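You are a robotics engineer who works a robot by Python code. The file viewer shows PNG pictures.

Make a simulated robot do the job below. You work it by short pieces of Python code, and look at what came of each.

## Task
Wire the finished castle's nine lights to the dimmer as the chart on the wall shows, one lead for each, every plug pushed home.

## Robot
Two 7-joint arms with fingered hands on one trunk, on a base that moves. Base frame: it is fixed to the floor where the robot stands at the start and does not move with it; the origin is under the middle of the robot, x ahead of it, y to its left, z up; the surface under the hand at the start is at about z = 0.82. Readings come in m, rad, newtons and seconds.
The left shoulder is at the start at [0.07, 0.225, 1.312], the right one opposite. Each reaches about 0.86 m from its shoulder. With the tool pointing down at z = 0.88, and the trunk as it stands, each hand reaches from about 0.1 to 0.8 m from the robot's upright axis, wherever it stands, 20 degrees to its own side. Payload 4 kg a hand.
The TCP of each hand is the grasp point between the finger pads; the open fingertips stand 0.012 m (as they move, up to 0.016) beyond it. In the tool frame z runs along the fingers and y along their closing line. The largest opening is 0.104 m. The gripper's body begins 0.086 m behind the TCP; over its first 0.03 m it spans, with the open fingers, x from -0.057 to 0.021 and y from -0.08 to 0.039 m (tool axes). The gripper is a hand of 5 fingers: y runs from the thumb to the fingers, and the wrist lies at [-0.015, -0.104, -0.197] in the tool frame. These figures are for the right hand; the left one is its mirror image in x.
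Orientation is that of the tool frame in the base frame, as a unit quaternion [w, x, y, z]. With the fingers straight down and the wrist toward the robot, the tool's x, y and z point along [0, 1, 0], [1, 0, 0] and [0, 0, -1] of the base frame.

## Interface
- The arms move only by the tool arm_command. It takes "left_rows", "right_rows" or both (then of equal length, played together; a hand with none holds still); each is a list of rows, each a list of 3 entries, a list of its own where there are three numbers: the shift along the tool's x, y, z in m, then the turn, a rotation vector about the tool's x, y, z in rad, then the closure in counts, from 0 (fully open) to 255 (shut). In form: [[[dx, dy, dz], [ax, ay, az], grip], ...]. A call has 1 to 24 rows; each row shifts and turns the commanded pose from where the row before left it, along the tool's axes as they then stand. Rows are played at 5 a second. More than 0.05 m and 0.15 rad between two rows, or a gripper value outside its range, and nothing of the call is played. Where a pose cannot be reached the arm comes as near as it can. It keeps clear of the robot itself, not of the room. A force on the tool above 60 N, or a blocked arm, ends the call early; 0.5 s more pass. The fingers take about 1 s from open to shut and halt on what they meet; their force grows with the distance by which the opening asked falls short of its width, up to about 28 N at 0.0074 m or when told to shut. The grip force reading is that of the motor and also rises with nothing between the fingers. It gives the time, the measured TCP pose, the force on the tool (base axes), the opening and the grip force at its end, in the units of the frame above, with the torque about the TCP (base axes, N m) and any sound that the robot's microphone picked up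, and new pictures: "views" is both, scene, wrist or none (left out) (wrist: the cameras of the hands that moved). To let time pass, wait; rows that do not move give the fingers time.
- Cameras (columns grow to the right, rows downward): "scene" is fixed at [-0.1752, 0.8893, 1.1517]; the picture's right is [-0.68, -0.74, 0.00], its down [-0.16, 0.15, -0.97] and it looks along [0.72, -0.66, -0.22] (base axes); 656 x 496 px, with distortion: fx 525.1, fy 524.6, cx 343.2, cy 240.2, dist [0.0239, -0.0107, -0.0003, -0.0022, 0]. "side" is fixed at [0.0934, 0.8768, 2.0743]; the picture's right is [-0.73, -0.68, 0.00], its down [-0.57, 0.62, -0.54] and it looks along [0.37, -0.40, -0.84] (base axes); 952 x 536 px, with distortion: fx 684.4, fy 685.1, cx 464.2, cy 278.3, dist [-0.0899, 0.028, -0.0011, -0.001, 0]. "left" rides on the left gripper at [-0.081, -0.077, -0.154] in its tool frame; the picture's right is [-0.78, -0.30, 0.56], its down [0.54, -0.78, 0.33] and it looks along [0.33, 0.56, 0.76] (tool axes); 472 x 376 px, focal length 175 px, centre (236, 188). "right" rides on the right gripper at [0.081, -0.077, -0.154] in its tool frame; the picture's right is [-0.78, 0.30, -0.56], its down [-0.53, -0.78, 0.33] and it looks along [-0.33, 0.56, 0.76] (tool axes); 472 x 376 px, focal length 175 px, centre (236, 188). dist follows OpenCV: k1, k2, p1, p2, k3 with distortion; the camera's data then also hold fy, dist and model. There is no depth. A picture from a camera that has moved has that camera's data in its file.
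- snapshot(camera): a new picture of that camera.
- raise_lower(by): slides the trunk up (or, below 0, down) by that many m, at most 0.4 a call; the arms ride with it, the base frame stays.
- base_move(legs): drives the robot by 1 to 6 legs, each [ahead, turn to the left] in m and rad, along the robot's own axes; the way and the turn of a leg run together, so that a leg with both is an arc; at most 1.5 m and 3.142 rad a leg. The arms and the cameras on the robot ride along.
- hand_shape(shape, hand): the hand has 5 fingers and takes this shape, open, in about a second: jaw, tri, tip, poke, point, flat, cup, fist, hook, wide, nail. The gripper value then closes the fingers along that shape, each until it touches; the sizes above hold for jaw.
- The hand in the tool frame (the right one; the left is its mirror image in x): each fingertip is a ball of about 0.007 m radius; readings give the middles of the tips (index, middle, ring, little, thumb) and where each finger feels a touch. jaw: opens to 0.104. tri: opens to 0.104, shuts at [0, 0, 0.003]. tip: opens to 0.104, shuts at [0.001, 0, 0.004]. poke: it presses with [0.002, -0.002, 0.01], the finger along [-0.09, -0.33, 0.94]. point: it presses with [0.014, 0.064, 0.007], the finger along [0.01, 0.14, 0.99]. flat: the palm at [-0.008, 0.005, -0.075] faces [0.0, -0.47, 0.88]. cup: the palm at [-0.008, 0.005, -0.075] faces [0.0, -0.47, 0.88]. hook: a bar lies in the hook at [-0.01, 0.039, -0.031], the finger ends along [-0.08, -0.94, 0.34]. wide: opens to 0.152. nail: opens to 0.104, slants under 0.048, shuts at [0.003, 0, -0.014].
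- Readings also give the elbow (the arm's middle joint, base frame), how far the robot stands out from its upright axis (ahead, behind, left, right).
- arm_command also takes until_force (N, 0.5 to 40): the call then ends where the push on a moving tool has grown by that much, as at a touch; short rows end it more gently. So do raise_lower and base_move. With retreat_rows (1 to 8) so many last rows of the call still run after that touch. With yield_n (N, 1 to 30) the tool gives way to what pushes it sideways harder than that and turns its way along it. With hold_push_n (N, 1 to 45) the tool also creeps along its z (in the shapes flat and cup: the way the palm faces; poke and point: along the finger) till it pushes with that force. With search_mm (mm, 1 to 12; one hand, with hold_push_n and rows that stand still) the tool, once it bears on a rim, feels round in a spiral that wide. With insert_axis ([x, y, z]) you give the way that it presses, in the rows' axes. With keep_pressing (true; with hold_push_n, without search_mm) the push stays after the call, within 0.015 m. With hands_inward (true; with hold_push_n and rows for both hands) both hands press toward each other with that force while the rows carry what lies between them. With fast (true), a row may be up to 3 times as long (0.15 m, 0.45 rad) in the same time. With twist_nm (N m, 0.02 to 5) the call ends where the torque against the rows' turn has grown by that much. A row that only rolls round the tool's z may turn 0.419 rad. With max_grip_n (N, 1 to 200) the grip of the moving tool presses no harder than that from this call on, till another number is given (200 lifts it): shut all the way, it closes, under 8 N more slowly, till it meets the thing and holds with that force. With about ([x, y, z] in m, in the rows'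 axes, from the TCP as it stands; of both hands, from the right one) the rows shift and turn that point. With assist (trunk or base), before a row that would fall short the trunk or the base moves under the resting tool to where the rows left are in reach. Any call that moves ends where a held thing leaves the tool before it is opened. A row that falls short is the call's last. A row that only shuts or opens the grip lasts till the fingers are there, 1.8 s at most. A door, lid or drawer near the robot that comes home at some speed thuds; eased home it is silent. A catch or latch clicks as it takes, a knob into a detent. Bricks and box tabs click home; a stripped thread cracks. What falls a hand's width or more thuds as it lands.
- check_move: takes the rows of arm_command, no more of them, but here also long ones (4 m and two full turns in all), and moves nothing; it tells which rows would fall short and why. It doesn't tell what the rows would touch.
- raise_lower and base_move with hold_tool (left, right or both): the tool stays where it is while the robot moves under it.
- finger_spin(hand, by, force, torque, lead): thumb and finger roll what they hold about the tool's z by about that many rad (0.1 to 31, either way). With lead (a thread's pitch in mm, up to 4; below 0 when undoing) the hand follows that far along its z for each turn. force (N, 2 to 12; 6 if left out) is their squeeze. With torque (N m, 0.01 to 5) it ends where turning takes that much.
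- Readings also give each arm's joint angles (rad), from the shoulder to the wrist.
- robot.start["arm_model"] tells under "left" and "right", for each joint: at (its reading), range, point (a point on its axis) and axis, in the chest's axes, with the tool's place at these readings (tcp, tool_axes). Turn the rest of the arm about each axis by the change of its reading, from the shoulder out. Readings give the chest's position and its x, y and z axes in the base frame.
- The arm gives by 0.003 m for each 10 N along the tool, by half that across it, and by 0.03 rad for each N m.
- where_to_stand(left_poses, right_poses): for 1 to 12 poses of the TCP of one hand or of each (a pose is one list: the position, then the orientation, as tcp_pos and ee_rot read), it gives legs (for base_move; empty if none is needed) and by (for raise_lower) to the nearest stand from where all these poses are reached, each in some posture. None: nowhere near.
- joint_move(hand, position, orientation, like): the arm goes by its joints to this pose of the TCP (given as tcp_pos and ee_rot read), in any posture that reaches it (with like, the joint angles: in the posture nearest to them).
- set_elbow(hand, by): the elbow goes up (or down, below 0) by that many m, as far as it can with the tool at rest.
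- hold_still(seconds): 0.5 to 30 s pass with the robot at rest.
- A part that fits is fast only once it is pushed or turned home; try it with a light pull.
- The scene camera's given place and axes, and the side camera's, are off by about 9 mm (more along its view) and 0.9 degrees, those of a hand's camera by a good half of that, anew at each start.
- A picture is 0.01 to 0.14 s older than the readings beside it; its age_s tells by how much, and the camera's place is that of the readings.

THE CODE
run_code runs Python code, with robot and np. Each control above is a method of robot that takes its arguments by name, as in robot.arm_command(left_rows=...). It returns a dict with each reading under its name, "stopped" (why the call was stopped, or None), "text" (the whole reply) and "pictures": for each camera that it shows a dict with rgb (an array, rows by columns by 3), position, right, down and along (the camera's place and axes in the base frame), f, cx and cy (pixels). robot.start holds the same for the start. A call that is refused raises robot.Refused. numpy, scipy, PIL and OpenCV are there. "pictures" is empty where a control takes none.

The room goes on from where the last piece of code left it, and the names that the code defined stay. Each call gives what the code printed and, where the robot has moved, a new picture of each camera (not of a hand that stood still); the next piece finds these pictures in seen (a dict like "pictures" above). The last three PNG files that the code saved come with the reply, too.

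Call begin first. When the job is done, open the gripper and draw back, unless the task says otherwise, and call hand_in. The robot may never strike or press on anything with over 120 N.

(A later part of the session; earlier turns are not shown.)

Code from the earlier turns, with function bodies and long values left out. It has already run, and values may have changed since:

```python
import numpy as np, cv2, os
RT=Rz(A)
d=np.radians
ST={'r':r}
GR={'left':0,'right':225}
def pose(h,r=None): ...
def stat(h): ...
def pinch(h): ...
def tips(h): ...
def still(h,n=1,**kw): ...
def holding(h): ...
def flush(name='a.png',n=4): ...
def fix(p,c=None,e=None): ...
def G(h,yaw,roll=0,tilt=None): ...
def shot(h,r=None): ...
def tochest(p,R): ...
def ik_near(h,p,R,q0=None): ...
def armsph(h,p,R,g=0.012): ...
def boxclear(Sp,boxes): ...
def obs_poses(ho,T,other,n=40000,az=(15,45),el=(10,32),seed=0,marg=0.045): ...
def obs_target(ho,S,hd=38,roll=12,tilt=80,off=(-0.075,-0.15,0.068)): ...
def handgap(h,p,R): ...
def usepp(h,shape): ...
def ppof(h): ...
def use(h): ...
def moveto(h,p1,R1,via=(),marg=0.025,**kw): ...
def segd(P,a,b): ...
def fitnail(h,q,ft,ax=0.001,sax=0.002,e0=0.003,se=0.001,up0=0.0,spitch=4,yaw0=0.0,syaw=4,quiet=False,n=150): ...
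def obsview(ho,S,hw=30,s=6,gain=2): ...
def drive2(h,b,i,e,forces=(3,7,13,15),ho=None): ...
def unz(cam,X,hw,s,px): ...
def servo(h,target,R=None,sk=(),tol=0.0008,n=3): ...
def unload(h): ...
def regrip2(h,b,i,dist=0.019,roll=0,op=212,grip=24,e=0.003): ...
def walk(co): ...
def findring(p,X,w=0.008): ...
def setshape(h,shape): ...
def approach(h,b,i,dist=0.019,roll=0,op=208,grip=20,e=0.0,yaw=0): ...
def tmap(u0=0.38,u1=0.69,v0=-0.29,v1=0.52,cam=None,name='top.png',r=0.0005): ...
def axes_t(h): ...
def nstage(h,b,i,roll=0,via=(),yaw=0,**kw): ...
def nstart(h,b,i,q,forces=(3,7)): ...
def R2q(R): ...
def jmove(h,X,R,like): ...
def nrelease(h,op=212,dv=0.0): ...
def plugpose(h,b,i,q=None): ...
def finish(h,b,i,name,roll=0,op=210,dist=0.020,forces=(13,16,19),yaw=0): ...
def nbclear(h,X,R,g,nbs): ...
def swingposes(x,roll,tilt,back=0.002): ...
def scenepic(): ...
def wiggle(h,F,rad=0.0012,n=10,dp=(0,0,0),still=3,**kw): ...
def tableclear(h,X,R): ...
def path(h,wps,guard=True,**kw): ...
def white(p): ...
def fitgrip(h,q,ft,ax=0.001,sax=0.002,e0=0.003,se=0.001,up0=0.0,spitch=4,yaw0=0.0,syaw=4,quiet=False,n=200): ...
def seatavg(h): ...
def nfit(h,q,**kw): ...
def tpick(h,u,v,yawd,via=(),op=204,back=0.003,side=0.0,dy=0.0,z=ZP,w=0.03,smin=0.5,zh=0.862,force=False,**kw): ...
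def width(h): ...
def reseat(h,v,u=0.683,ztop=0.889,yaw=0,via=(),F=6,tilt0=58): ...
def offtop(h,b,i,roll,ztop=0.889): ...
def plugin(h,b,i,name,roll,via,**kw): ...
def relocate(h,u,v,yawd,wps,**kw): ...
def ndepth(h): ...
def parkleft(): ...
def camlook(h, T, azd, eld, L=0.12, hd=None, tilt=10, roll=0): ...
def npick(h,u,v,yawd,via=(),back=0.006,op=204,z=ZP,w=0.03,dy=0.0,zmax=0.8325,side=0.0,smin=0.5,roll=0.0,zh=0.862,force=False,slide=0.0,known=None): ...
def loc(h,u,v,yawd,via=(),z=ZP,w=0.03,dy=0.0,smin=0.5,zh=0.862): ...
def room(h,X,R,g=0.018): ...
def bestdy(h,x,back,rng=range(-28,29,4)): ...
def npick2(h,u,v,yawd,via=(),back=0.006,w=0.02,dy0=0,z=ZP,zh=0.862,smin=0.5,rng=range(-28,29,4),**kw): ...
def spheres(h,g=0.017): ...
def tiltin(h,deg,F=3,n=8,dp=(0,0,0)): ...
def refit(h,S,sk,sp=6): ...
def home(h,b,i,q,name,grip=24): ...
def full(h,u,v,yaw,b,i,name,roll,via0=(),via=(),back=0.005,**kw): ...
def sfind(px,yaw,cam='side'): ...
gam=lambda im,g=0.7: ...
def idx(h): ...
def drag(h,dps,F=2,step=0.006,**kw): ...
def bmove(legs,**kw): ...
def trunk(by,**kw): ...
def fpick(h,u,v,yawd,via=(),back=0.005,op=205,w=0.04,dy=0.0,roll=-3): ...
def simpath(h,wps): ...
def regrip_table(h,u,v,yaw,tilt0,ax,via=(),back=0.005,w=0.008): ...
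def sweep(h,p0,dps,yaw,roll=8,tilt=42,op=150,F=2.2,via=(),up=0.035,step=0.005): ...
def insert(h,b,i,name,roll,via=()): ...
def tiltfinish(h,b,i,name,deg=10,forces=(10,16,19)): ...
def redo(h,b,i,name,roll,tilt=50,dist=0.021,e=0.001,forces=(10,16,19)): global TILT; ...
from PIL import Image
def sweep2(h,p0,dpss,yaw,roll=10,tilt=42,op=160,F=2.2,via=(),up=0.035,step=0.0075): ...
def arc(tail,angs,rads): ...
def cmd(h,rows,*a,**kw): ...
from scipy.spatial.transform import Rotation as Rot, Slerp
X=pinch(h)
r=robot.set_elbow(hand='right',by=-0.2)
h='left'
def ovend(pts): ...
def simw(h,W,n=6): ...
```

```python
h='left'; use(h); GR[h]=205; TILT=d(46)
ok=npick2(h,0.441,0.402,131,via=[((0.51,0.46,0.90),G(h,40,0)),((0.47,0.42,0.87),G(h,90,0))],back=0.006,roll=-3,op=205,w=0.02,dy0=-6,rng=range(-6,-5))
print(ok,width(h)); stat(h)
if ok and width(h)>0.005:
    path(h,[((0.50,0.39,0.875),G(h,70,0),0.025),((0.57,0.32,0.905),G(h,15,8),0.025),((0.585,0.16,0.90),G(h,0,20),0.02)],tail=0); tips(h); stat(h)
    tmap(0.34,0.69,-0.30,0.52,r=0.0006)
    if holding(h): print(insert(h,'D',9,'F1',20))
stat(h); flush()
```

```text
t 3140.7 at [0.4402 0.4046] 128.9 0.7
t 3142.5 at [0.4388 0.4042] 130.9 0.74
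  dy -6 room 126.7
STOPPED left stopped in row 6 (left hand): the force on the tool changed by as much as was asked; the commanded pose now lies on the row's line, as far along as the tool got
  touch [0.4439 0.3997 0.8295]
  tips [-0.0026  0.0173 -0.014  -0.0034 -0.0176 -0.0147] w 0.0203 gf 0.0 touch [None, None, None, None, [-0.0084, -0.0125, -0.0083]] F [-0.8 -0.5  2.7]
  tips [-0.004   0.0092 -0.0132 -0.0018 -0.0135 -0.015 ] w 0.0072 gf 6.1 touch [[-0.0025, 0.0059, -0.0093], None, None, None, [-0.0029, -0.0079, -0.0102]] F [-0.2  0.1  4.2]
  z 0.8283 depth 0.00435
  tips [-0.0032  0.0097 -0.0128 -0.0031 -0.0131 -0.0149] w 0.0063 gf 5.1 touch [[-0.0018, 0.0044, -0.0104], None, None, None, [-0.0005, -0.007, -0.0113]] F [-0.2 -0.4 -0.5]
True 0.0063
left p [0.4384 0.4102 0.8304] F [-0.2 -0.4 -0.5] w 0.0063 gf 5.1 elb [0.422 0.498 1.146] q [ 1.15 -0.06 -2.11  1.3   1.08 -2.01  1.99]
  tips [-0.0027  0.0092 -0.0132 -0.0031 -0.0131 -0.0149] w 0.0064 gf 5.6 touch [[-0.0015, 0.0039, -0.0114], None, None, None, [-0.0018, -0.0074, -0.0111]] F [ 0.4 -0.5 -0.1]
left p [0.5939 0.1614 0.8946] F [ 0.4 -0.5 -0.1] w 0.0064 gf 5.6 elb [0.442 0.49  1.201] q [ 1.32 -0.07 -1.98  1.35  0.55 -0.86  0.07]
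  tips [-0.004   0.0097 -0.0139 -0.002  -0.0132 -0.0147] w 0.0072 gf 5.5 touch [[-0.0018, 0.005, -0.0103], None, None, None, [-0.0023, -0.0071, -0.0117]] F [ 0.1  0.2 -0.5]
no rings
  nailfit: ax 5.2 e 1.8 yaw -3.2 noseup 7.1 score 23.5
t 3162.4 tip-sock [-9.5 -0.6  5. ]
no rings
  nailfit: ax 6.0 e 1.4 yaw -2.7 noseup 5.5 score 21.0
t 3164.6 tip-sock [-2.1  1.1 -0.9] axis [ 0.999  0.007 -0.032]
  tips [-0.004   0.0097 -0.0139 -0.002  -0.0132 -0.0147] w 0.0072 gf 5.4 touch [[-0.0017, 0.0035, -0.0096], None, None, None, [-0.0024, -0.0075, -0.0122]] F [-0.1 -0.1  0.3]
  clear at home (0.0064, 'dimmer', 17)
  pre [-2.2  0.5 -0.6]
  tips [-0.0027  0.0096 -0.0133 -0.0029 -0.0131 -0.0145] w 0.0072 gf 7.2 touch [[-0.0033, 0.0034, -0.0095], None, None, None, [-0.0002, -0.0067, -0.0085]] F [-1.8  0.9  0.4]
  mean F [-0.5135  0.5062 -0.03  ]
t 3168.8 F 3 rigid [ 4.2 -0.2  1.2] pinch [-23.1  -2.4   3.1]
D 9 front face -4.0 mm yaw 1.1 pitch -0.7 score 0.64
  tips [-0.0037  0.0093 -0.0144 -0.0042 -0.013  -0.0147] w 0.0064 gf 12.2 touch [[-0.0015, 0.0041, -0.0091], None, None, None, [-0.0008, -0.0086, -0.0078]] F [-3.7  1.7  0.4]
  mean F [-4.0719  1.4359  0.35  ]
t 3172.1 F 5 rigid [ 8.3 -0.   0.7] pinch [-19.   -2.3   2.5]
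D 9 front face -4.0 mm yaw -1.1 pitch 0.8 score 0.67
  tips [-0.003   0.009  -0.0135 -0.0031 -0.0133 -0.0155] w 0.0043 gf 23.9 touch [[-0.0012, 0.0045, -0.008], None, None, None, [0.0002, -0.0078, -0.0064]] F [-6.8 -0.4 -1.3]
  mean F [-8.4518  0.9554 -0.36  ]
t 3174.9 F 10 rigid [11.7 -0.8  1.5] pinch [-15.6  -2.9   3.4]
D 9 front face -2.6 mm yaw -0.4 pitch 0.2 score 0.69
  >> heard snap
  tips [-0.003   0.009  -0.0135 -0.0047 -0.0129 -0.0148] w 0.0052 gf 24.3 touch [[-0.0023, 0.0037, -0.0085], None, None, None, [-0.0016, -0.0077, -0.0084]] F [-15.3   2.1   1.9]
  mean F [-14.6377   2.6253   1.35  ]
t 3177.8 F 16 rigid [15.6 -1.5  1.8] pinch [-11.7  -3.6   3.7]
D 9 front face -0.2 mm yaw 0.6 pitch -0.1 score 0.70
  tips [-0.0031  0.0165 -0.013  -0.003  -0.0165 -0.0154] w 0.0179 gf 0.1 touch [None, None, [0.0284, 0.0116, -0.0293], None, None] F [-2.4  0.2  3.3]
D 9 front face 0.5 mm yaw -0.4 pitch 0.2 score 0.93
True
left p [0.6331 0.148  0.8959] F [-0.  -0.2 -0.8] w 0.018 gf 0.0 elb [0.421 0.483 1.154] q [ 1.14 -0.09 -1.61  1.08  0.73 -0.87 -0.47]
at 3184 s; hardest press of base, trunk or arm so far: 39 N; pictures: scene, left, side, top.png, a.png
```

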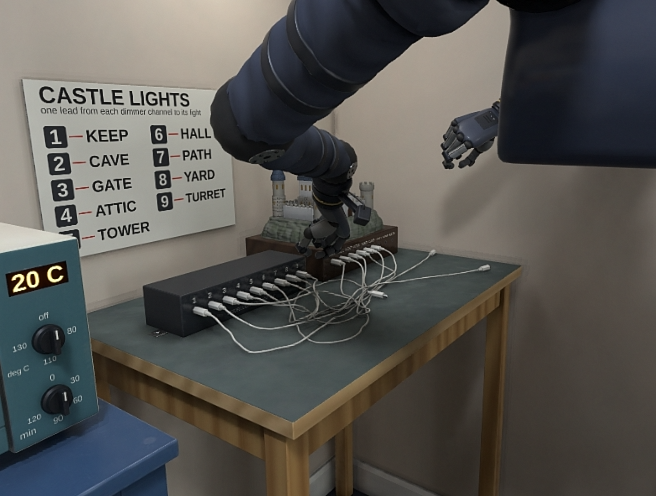

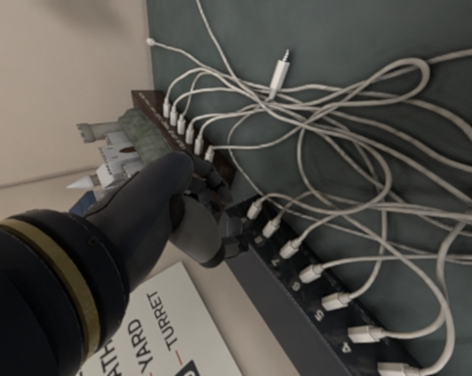

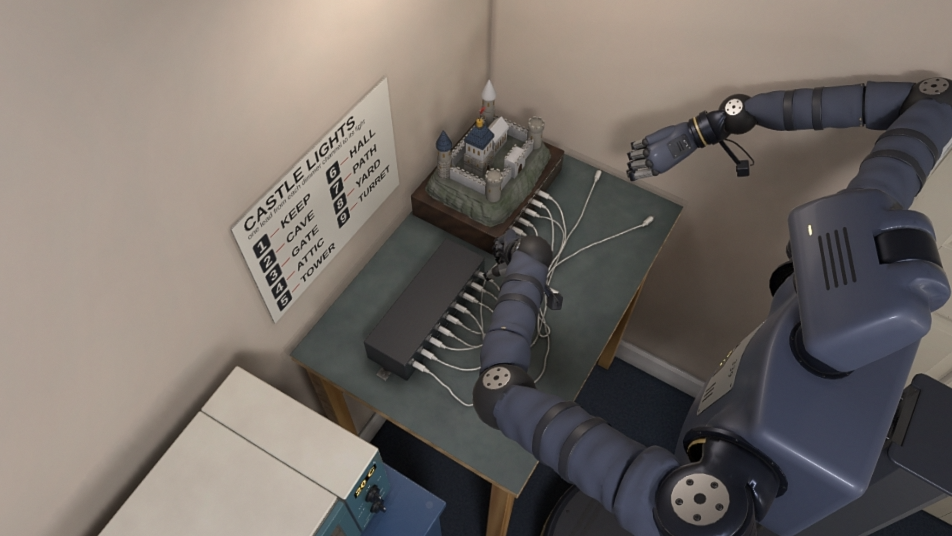

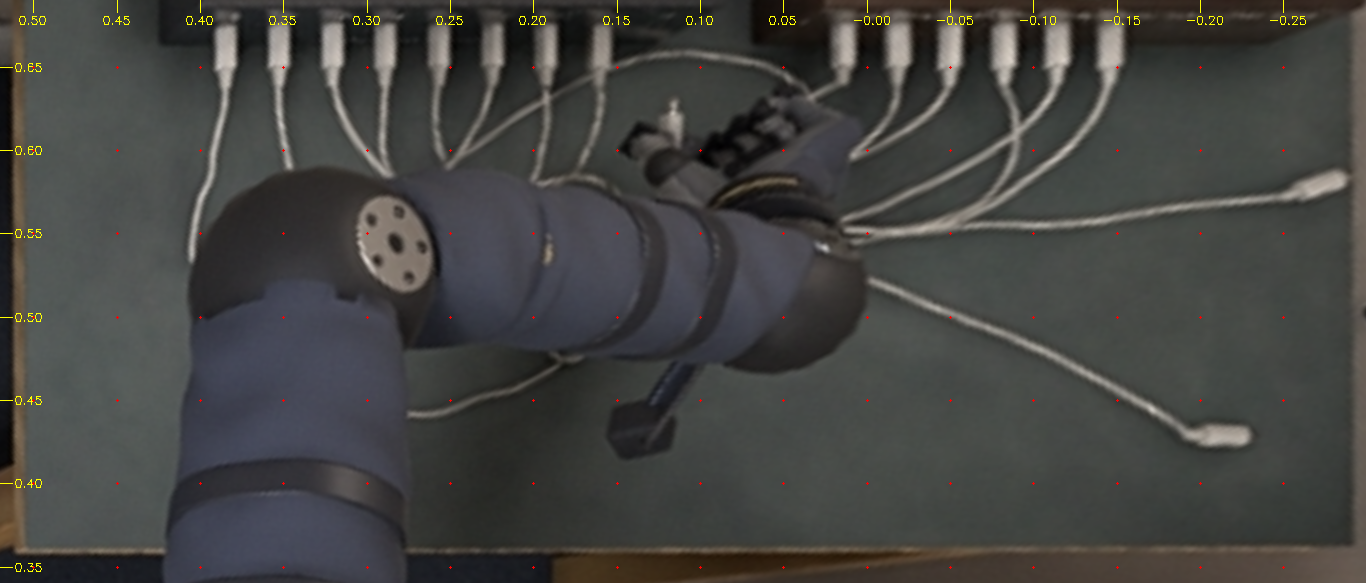

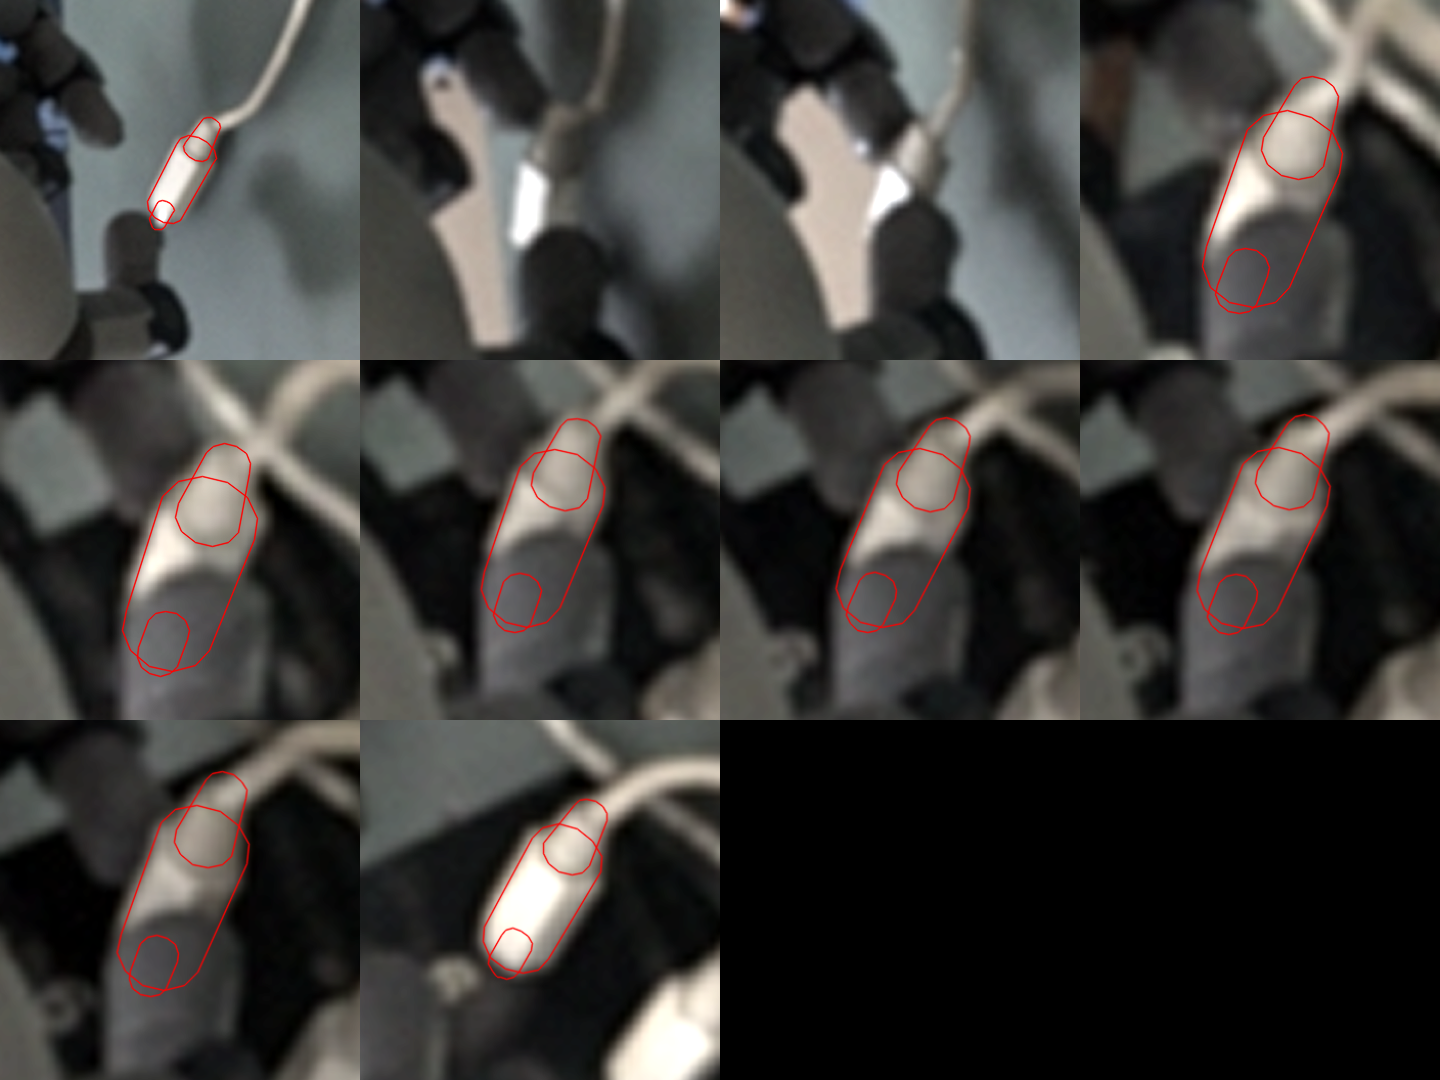

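```python
h='left'; use(h); QS=[]
path(h,[((0.62,0.17,0.93),G(h,0,20,50))],tail=1,views='wrist'); QS.append(fix(shot(h)))
path(h,[((0.62,0.28,0.93),G(h,0,20,55))],tail=1,views='wrist'); QS.append(fix(shot(h)))
path(h,[((0.66,0.22,0.95),G(h,0,20,55))],tail=1,views='wrist'); QS.append(fix(shot(h)))
for k,q in enumerate(QS):
    print(q['position']); Image.fromarray(q['rgb']).rotate(90,expand=True).resize((1128,1416),Image.LANCZOS).save('q%d.png'%k)
```

```text
[0.4602 0.2391 0.9894]
[0.4531 0.3555 0.9776]
[0.4961 0.2945 0.9969]
at 3195 s; hardest press of base, trunk or arm so far: 39 N; pictures: scene, left, side, q0.png, q1.png, q2.png
```

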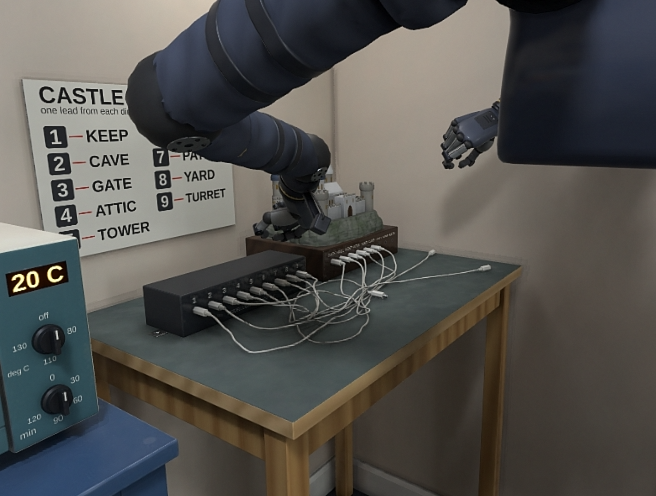

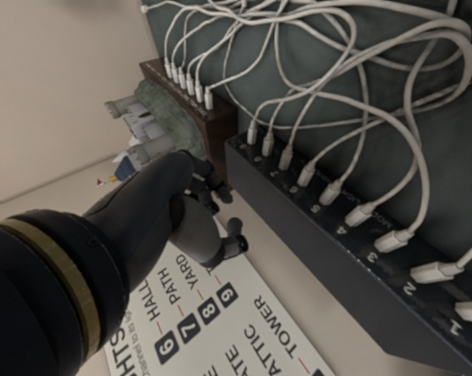

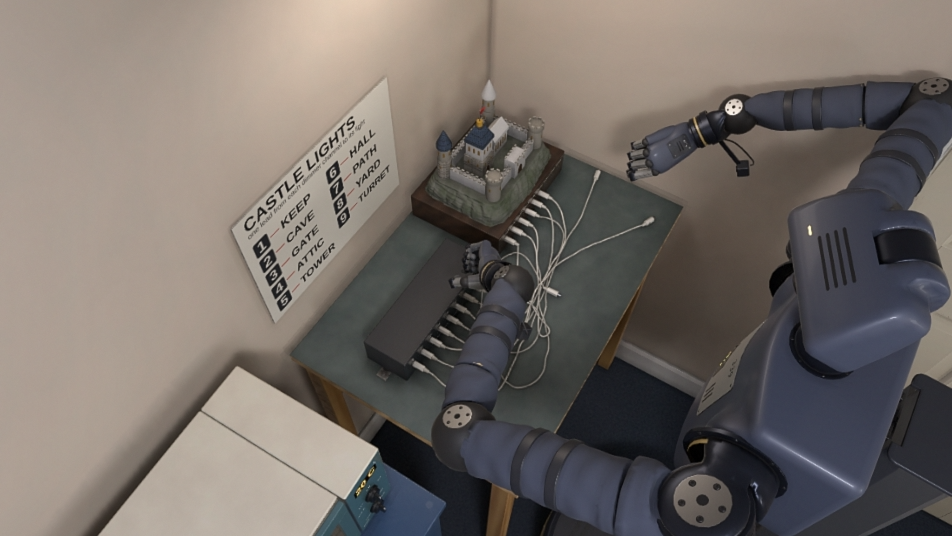

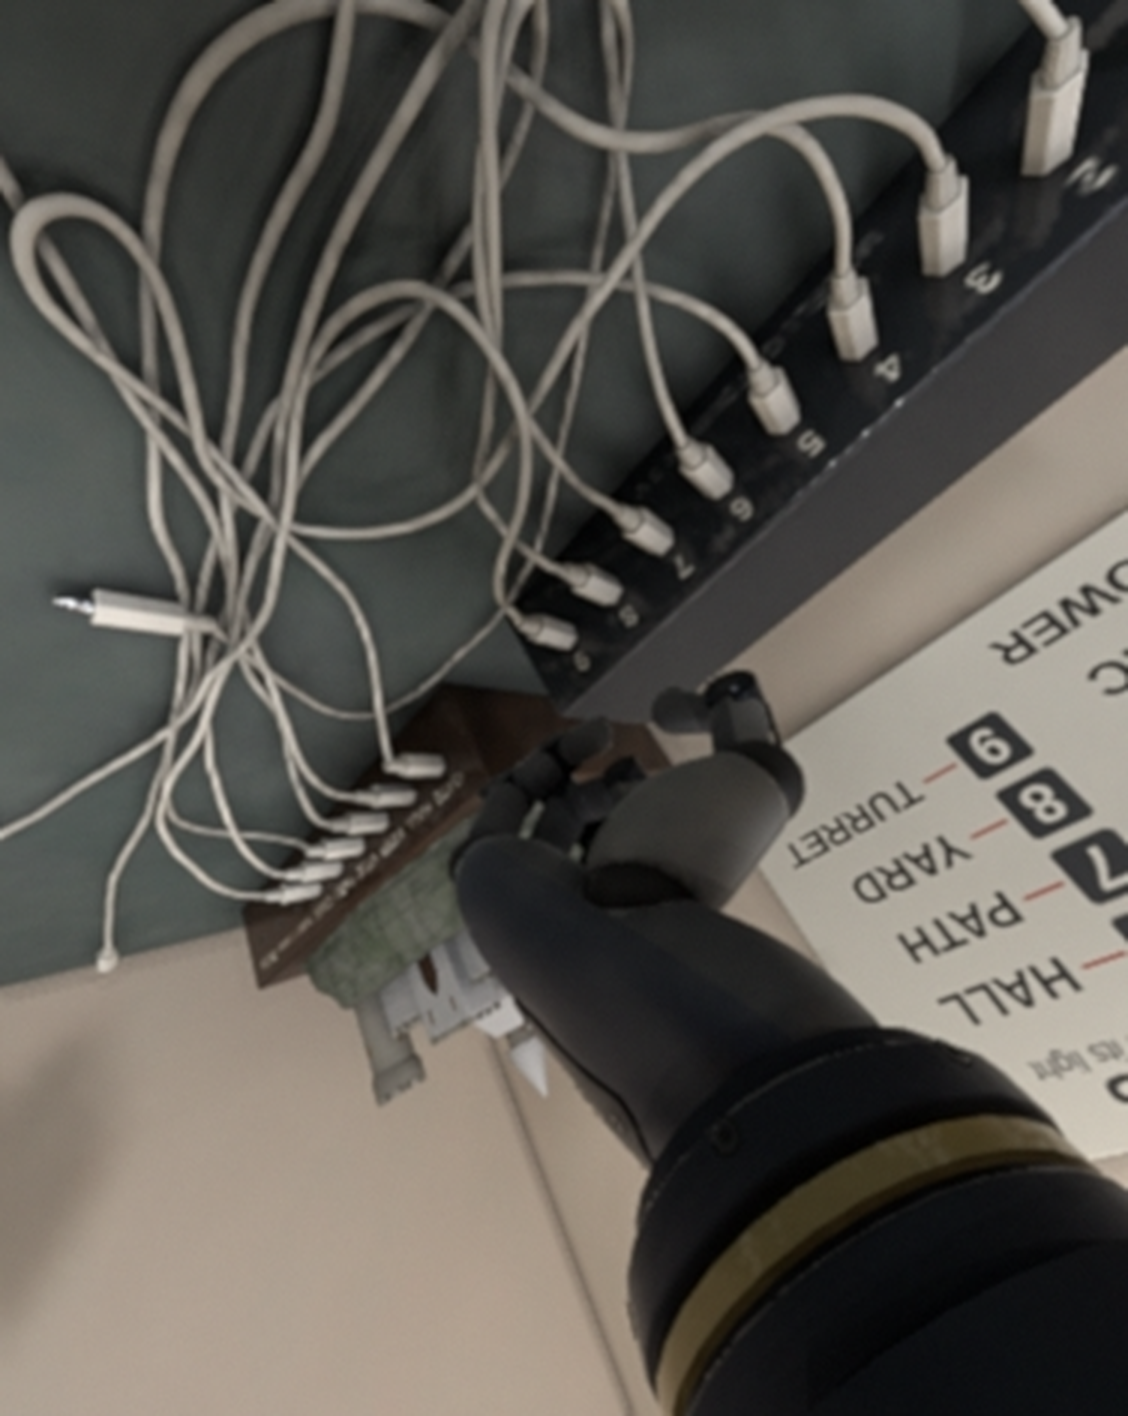

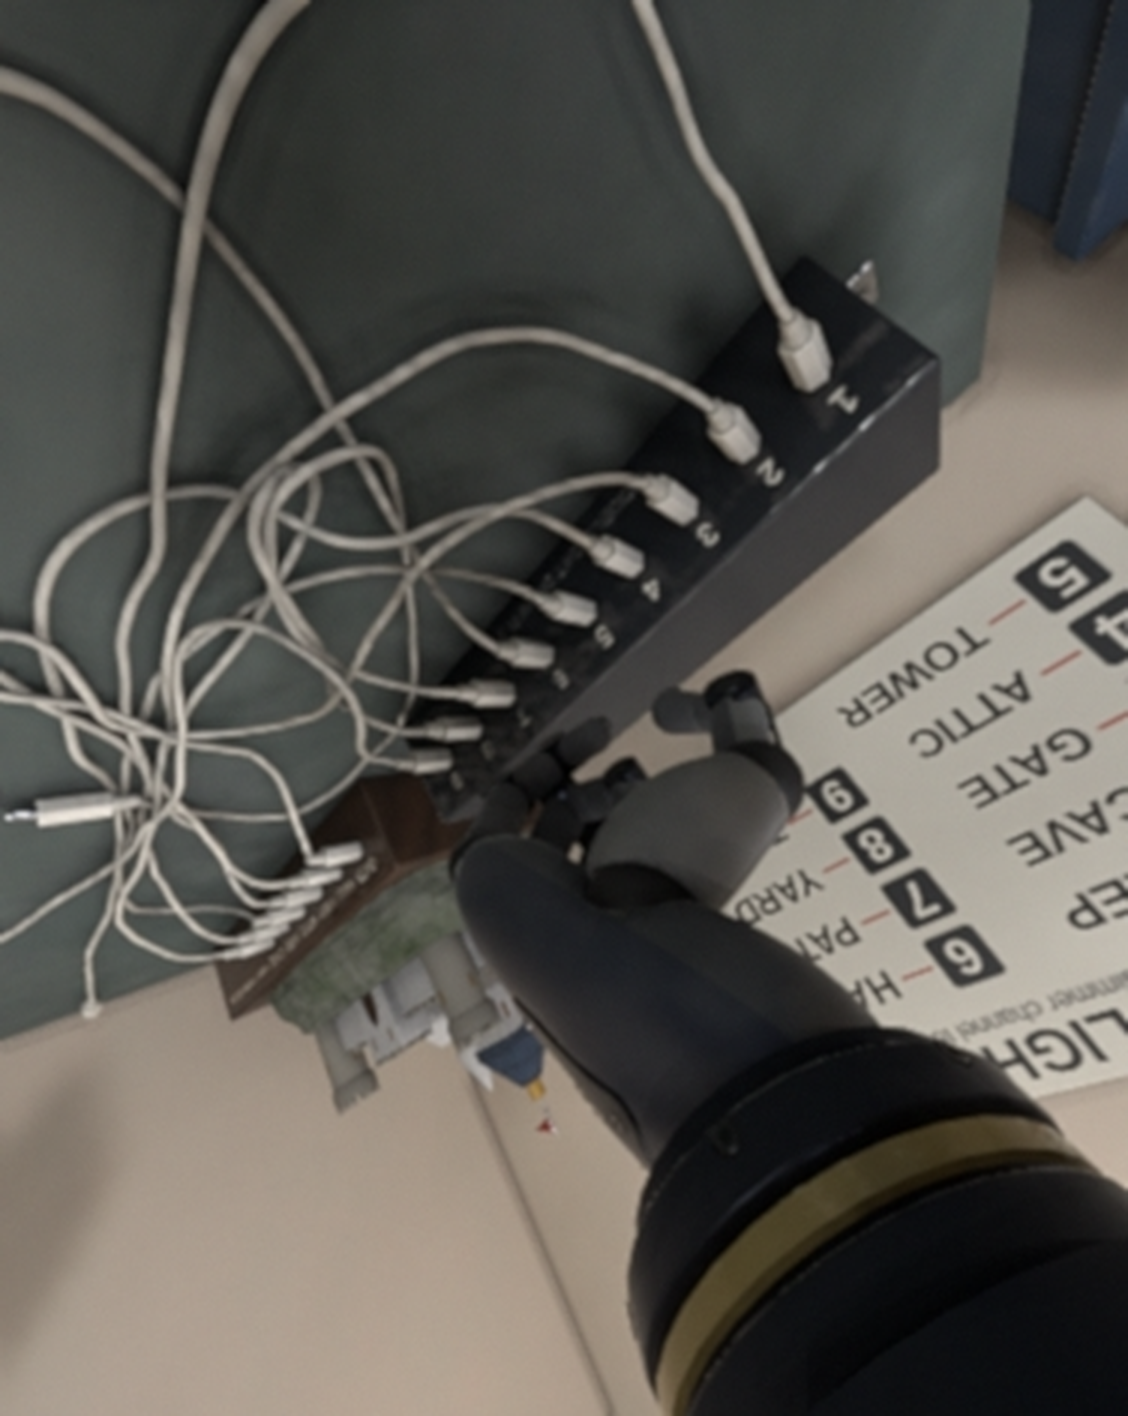

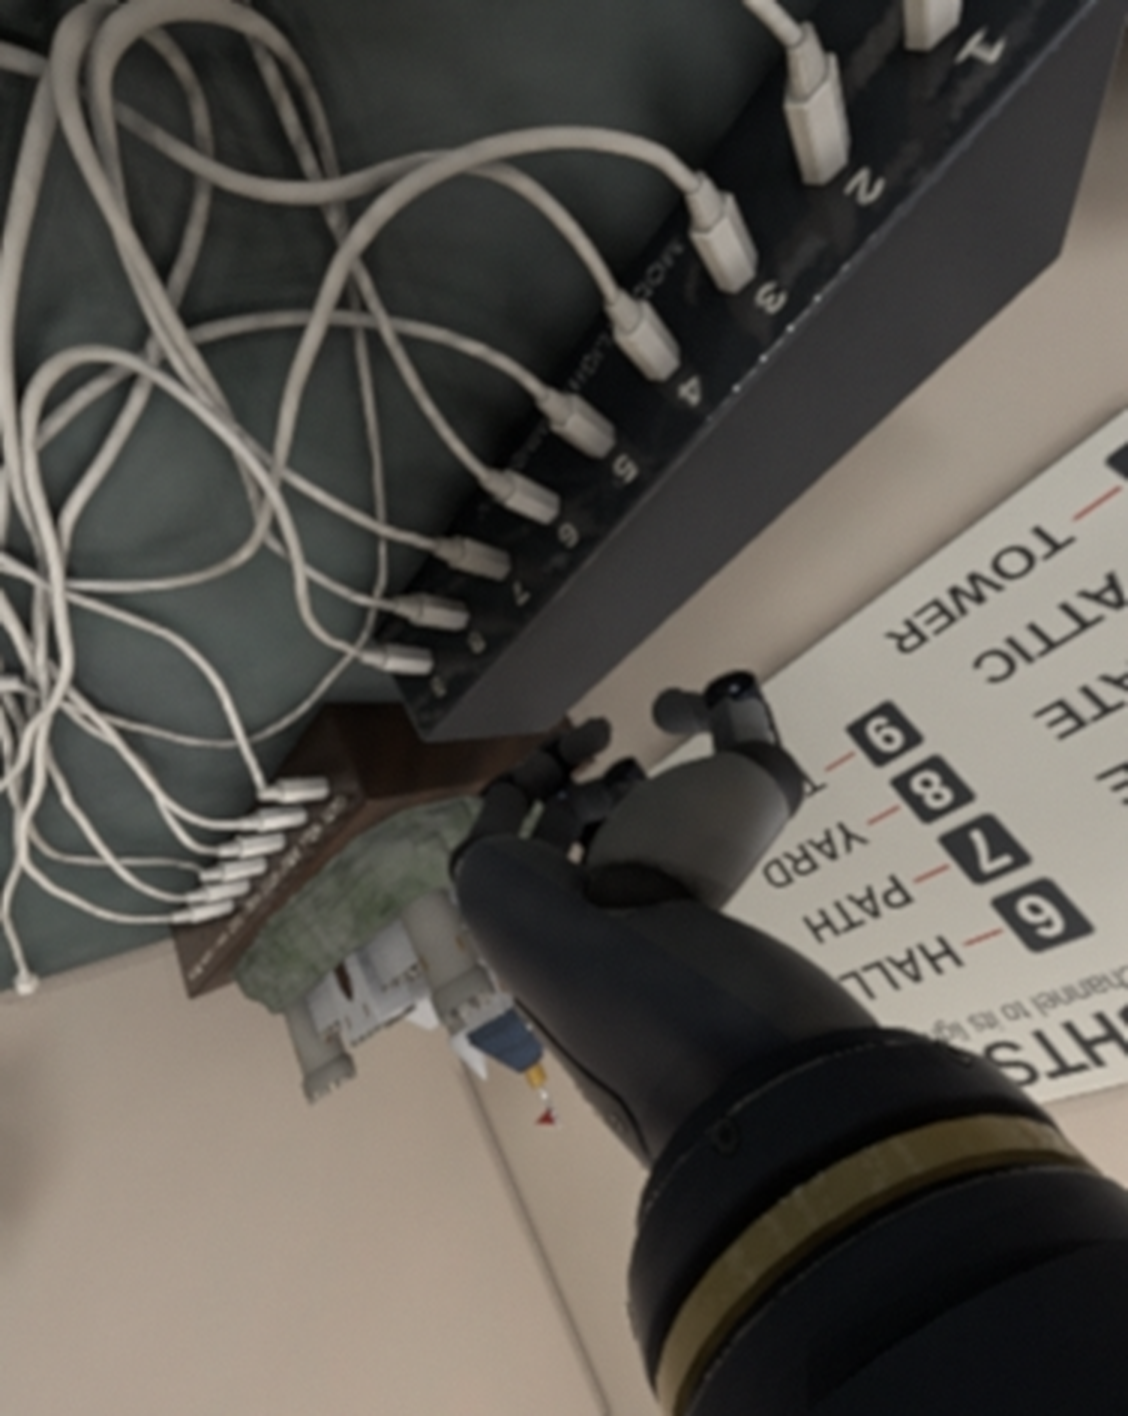

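```python
def zoomat(q,X,hw=70,s=7,gain=1.2):
    X=np.array(X); v=X-np.array(q['position']); z=v@q['along']; cx=q['cx']+q['f']*(v@q['right'])/z; cy=q['cy']+q['f']*(v@q['down'])/z
    im=Image.fromarray(np.clip(q['rgb']*gain,0,255).astype(np.uint8)).crop((int(cx-hw),int(cy-hw),int(cx+hw),int(cy+hw))).resize((2*hw*s,2*hw*s),Image.LANCZOS); return im
path(h,[((0.60,0.25,0.925),G(h,0,10,62))],tail=1,views='wrist'); qa=fix(shot(h))
path(h,[((0.59,0.32,0.92),G(h,45,15,60))],tail=1,views='wrist'); qb=fix(shot(h))
path(h,[((0.54,0.36,0.90),G(h,80,15,55))],tail=1,views='wrist',short_ok=True); qc=fix(shot(h))
for k,q in enumerate((qa,qb,qc)):
    print(q['position']); zoomat(q,(0.56,0.235,0.835),hw=90,s=6).save('q%d.png'%k)
```

```text
[0.4345 0.3307 0.9387]
[0.418  0.2622 0.945 ]
[0.4342 0.2118 0.9394]
at 3206 s; hardest press of base, trunk or arm so far: 39 N; pictures: scene, left, side, q0.png, q1.png, q2.png
```

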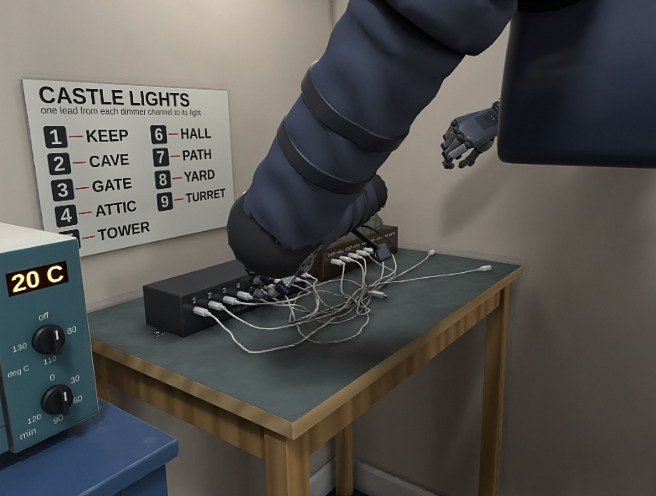

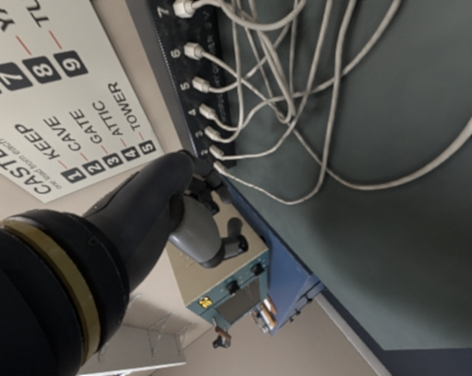

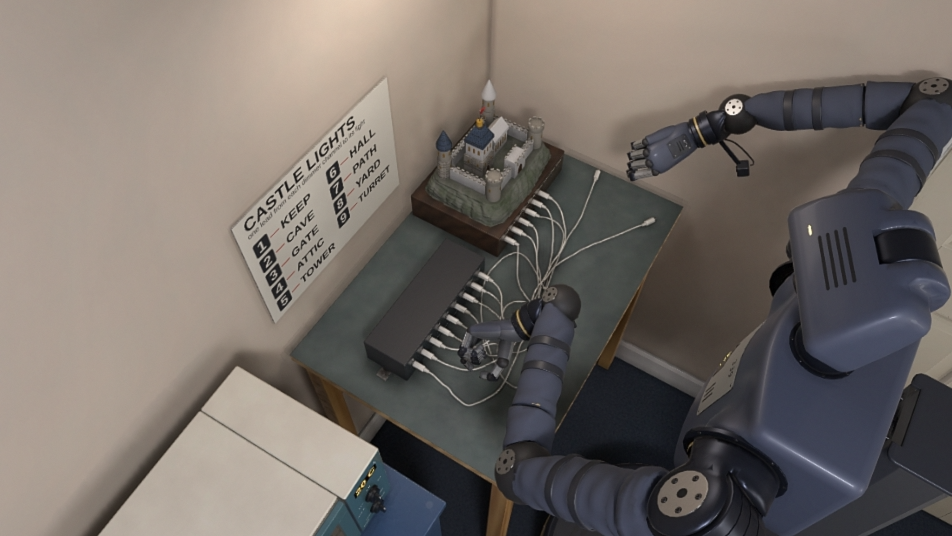

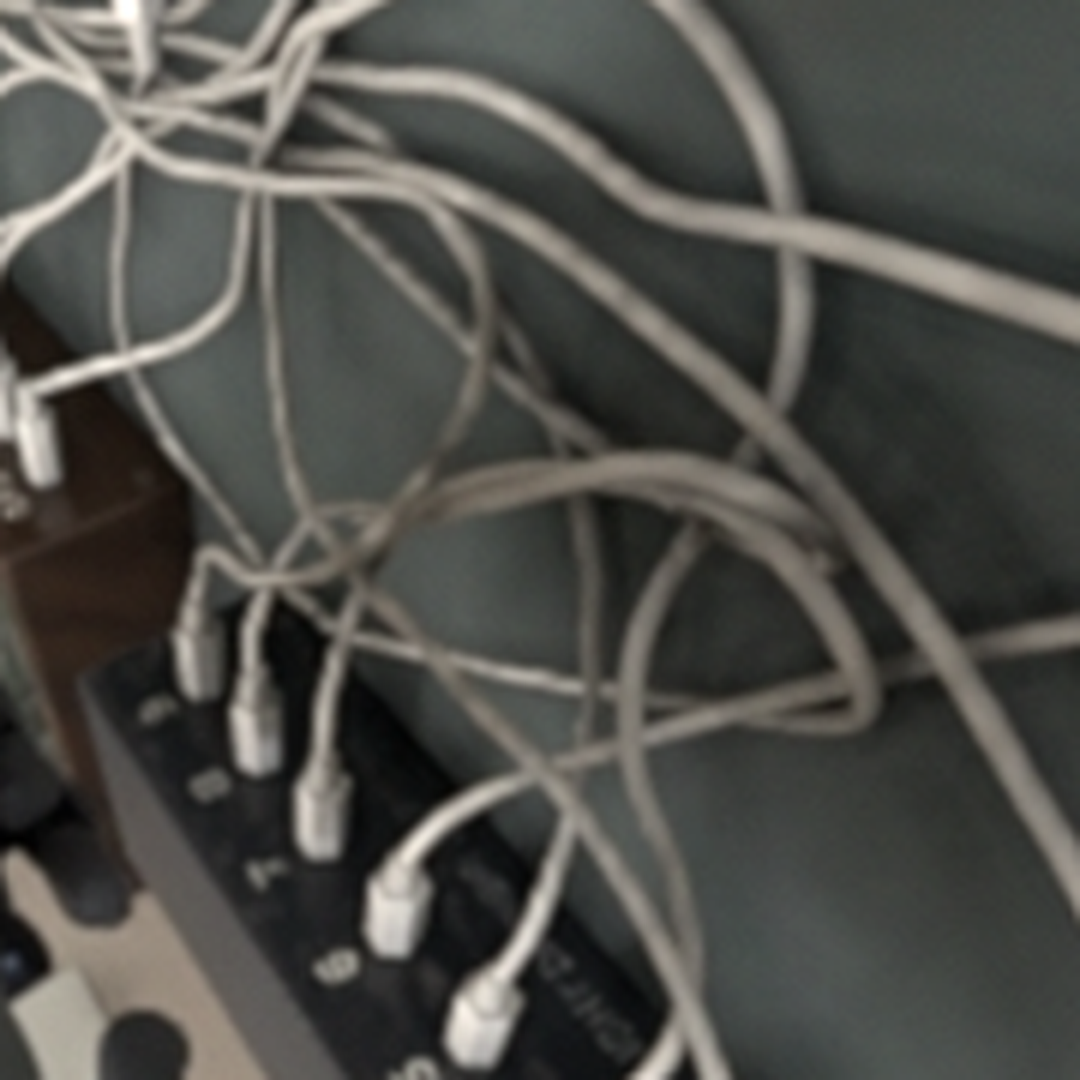

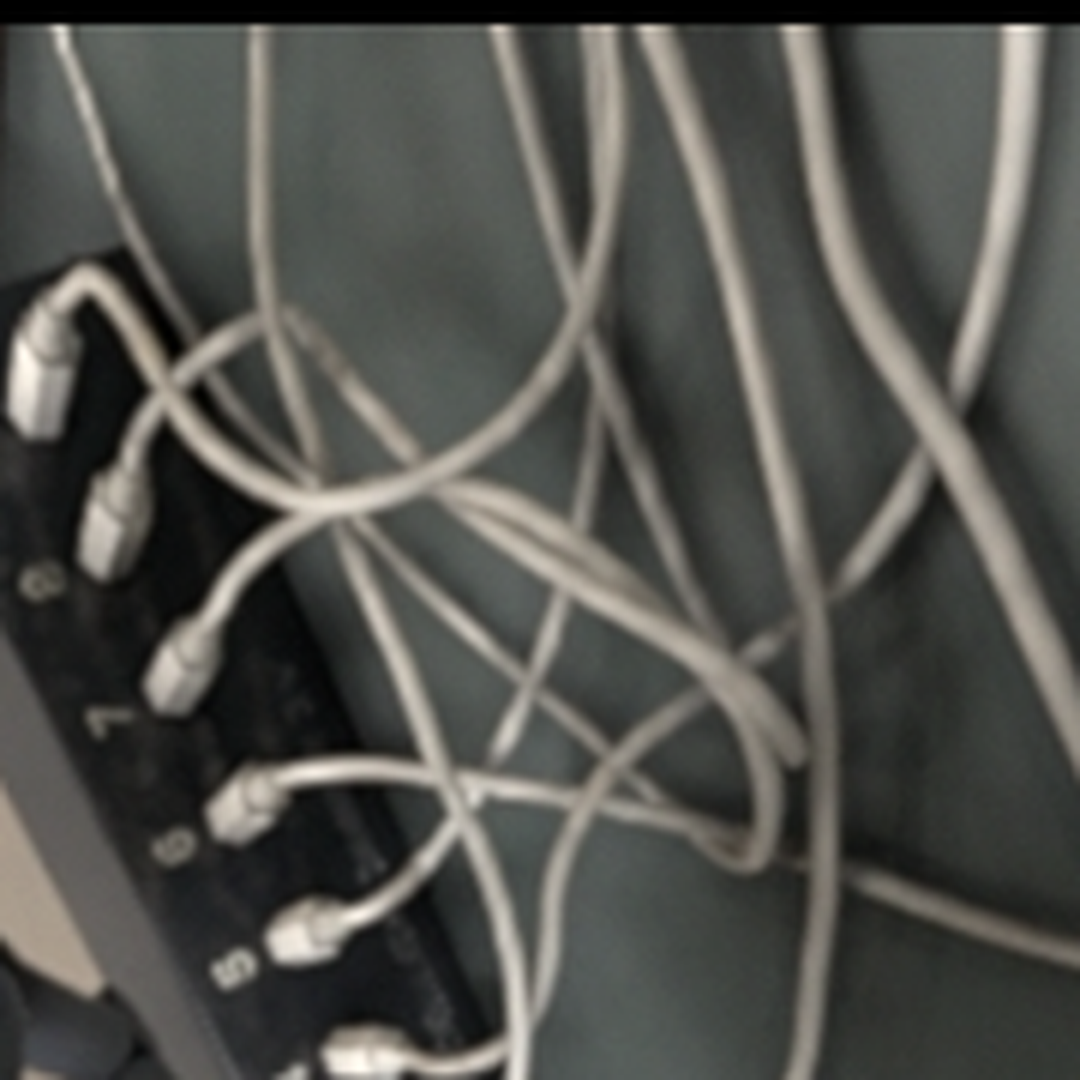

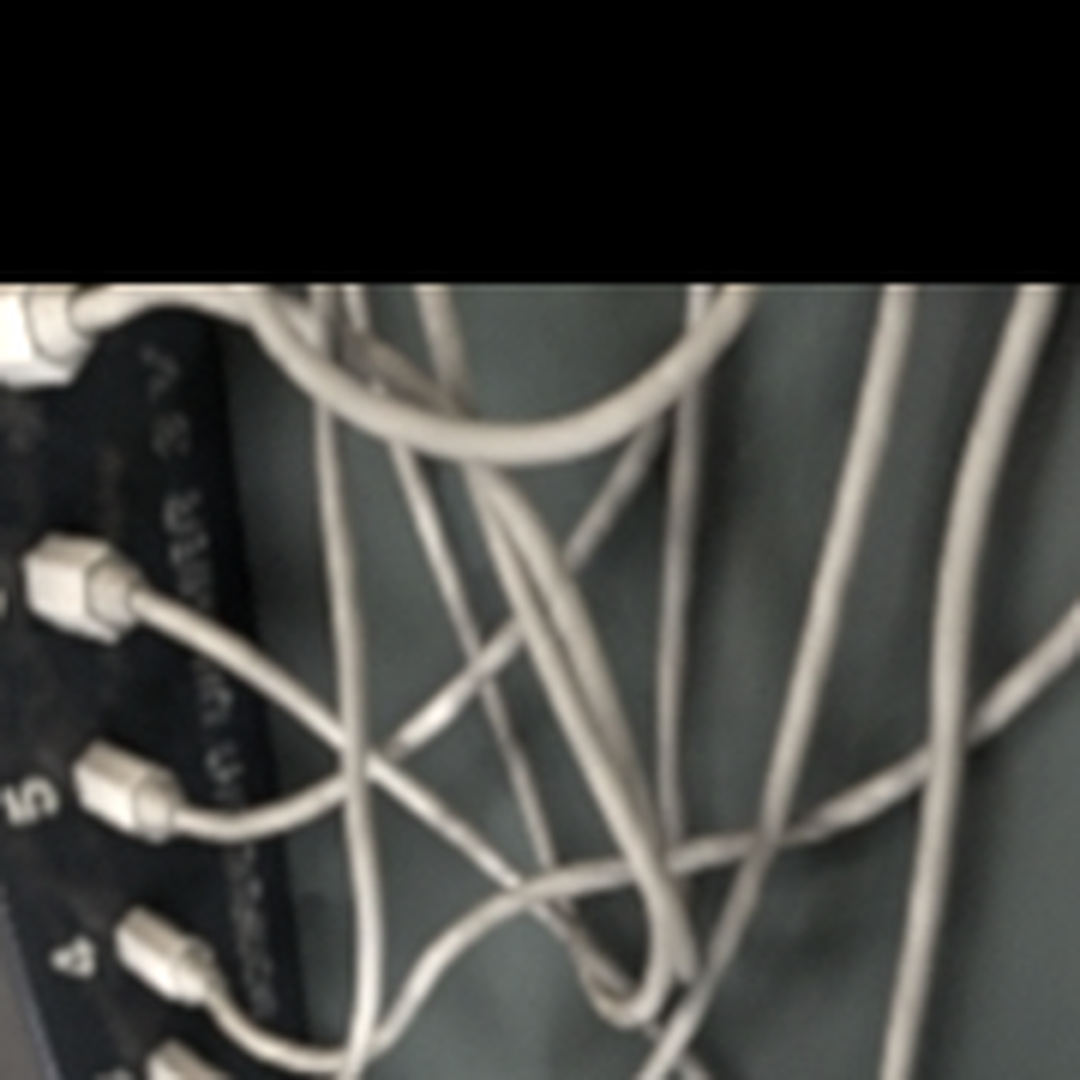

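```python
path(h,[((0.54,0.33,0.95),G(h,30,5,45)),((0.54,0.30,0.98),G(h,0,0,45))],tail=0,short_ok=True); stat(h)
def Rz(a): c_,s_=np.cos(a),np.sin(a); return np.array([[c_,-s_,0],[s_,c_,0],[0,0,1]])
def basenow():
    b=ST['r']['robot x, y, heading']; bt=RT.T@np.array([b[0],b[1],0]); return np.array([bt[0],bt[1],0]),b[2]-d(10.9)
def ikat(h,base,X,R,q0):
    b0,a0=basenow(); b1=np.array([base[0],base[1],base[3]-ST['r']['chest position'][2]]); M=Rz(a0-d(base[2]))
    qq,e,pts=ik_near(h,M@(np.array(X)-b1)+b0,M@R,np.array(q0)); return qq,e,[M.T@(p-b0)+b1 for p in pts]
for base in ((0.056,0.12,-25,1.24),(0.056,0.12,-40,1.24),(0.056,0.05,-40,1.24),(0.056,0.18,-45,1.24)):
    print(base)
    for nm,X,R in (('c7',(0.648,-0.15,0.863),G(h,0,20,46)),('c9',(0.648,-0.212,0.863),G(h,0,20,46)),('p-80',(0.43,-0.21,0.828),G(h,-80,-3,46)),('p-60',(0.56,-0.22,0.828),G(h,-60,-3,46)),('p-100',(0.47,-0.15,0.828),G(h,-100,-3,46)),('p-130',(0.47,-0.05,0.828),G(h,-130,-3,46)),('p-165',(0.515,0.08,0.828),G(h,-165,-3,46))):
        qq,e,pts=ikat(h,base,X,R,[1.2,0.1,-1.7,1.2,0.5,-0.3,-0.2]); print('  ',nm,np.round(qq,2),round(e,4),'elb',np.round(pts[3],2),'wr',np.round(pts[5],2))
print(robot.start['arm_model']['left']['range'])
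```

```text
left p [0.5509 0.2999 0.9737] F [-0.3  0.2 -0.5] w 0.018 gf 0.1 elb [0.363 0.71  1.126] q [ 0.93  0.61 -1.42  2.05  0.31 -0.85 -0.15]
(0.056, 0.12, -25, 1.24)
   c7 [ 1.26  0.17 -1.75  1.29  0.54 -0.99  0.  ] 0.0 elb [0.51 0.19 1.14] wr [ 0.52 -0.1   1.04]
   c9 [ 1.25 -0.04 -1.73  0.98  0.61 -0.93 -0.09] 0.0 elb [0.48 0.13 1.13] wr [ 0.52 -0.16  1.04]
   p-80 [ 1.42  0.1  -2.28  1.28  0.26  0.49  0.02] 0.0 elb [0.52 0.17 1.18] wr [ 0.52 -0.06  0.97]
   p-60 [ 1.37  0.14 -2.23  1.04  0.33  0.45  0.12] 0.0001 elb [0.52 0.18 1.16] wr [ 0.59 -0.05  0.97]
   p-100 [ 1.41  0.13 -2.32  1.03  0.03  1.02 -0.01] 0.0001 elb [0.52 0.18 1.17] wr [ 0.6  -0.04  0.97]
   p-130 [ 1.38  0.16 -2.3   0.91 -0.3   1.49 -0.22] 0.0002 elb [0.52 0.19 1.17] wr [ 0.64 -0.02  0.97]
   p-165 [ 1.43  0.13 -2.52  0.83 -0.59  1.78 -0.74] 0.0001 elb [0.52 0.18 1.18] wr [0.67 0.01 0.97]
(0.056, 0.12, -40, 1.24)
   c7 [ 1.24  0.55 -1.73  1.58  0.46 -1.1   0.16] 0.0 elb [0.56 0.19 1.14] wr [ 0.52 -0.1   1.04]
   c9 [ 1.26  0.36 -1.73  1.34  0.53 -1.06  0.11] 0.0 elb [0.55 0.13 1.14] wr [ 0.52 -0.16  1.04]
   p-80 [ 1.41  0.48 -2.24  1.55  0.32  0.33 -0.13] 0.0 elb [0.57 0.16 1.18] wr [ 0.52 -0.06  0.97]
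   p-60 [ 0.69  0.56 -0.99  1.36  1.67 -0.66 -2.  ] 0.0002 elb [0.5  0.24 1.02] wr [ 0.59 -0.05  0.97]
   p-100 [ 1.47  0.51 -2.36  1.35  0.06  0.83 -0.09] 0.0 elb [0.57 0.17 1.2 ] wr [ 0.6  -0.04  0.97]
   p-130 [ 1.44  0.57 -2.31  1.26 -0.34  1.29 -0.2 ] 0.0001 elb [0.58 0.19 1.19] wr [ 0.64 -0.02  0.97]
   p-165 [ 1.52  0.54 -2.52  1.2  -0.64  1.59 -0.64] 0.0 elb [0.58 0.18 1.21] wr [0.67 0.01 0.97]
(0.056, 0.05, -40, 1.24)
   c7 [ 1.2   0.75 -1.73  1.79  0.39 -1.11  0.18] 0.0 elb [0.57 0.18 1.14] wr [ 0.52 -0.1   1.04]
   c9 [ 1.23  0.57 -1.73  1.6   0.45 -1.1   0.16] 0.0 elb [0.57 0.12 1.14] wr [ 0.52 -0.16  1.04]
   p-80 [ 0.58  0.75 -1.11  1.74  1.76 -0.72 -2.14] 0.0002 elb [0.5  0.24 1.03] wr [ 0.52 -0.06  0.97]
   p-60 [ 0.62  0.77 -1.03  1.55  1.79 -0.59 -2.05] 0.0002 elb [0.51 0.24 1.04] wr [ 0.59 -0.05  0.97]
   p-100 [ 0.73  0.83 -1.19  1.53  2.12 -1.11 -2.64] 0.0001 elb [0.53 0.25 1.07] wr [ 0.6  -0.04  0.97]
   p-130 [ 1.46  0.76 -2.32  1.43 -0.44  1.26 -0.23] 0.0001 elb [0.58 0.18 1.2 ] wr [ 0.64 -0.02  0.97]
   p-165 [ 1.49  0.78 -2.4   1.35 -0.85  1.61 -0.6 ] 0.0 elb [0.58 0.19 1.21] wr [0.67 0.01 0.97]
(0.056, 0.18, -45, 1.24)
   c7 [ 1.25  0.5  -1.72  1.45  0.5  -1.1   0.16] 0.0 elb [0.56 0.19 1.14] wr [ 0.52 -0.1   1.04]
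   c9 [ 1.26  0.31 -1.71  1.17  0.57 -1.04  0.09] 0.0 elb [0.54 0.13 1.14] wr [ 0.52 -0.16  1.04]
   p-80 [ 0.77  0.53 -1.2   1.44  1.79 -0.68 -2.1 ] 0.0003 elb [0.52 0.24 1.03] wr [ 0.52 -0.06  0.97]
   p-60 [ 0.76  0.53 -1.05  1.26  1.71 -0.59 -1.98] 0.0003 elb [0.52 0.25 1.03] wr [ 0.59 -0.05  0.97]
   p-100 [ 1.45  0.49 -2.32  1.25  0.09  0.84 -0.05] 0.0 elb [0.57 0.18 1.19] wr [ 0.6  -0.04  0.97]
   p-130 [ 1.49  0.49 -2.44  1.17 -0.14  1.28 -0.26] 0.0 elb [0.57 0.18 1.2 ] wr [ 0.64 -0.02  0.97]
   p-165 [ 1.5   0.52 -2.52  1.12 -0.55  1.61 -0.63] 0.0 elb [0.58 0.19 1.2 ] wr [0.67 0.01 0.97]
[[-1.15192, 2.96706], [-0.40143, 2.56563], [-2.56563, 2.56563], [0.03491, 2.51327], [-2.86234, 2.86234], [-2.00713, 2.00713], [-3.00197, 3.00197]]
at 3214 s; hardest press of base, trunk or arm so far: 39 N; pictures: scene, left, side
```

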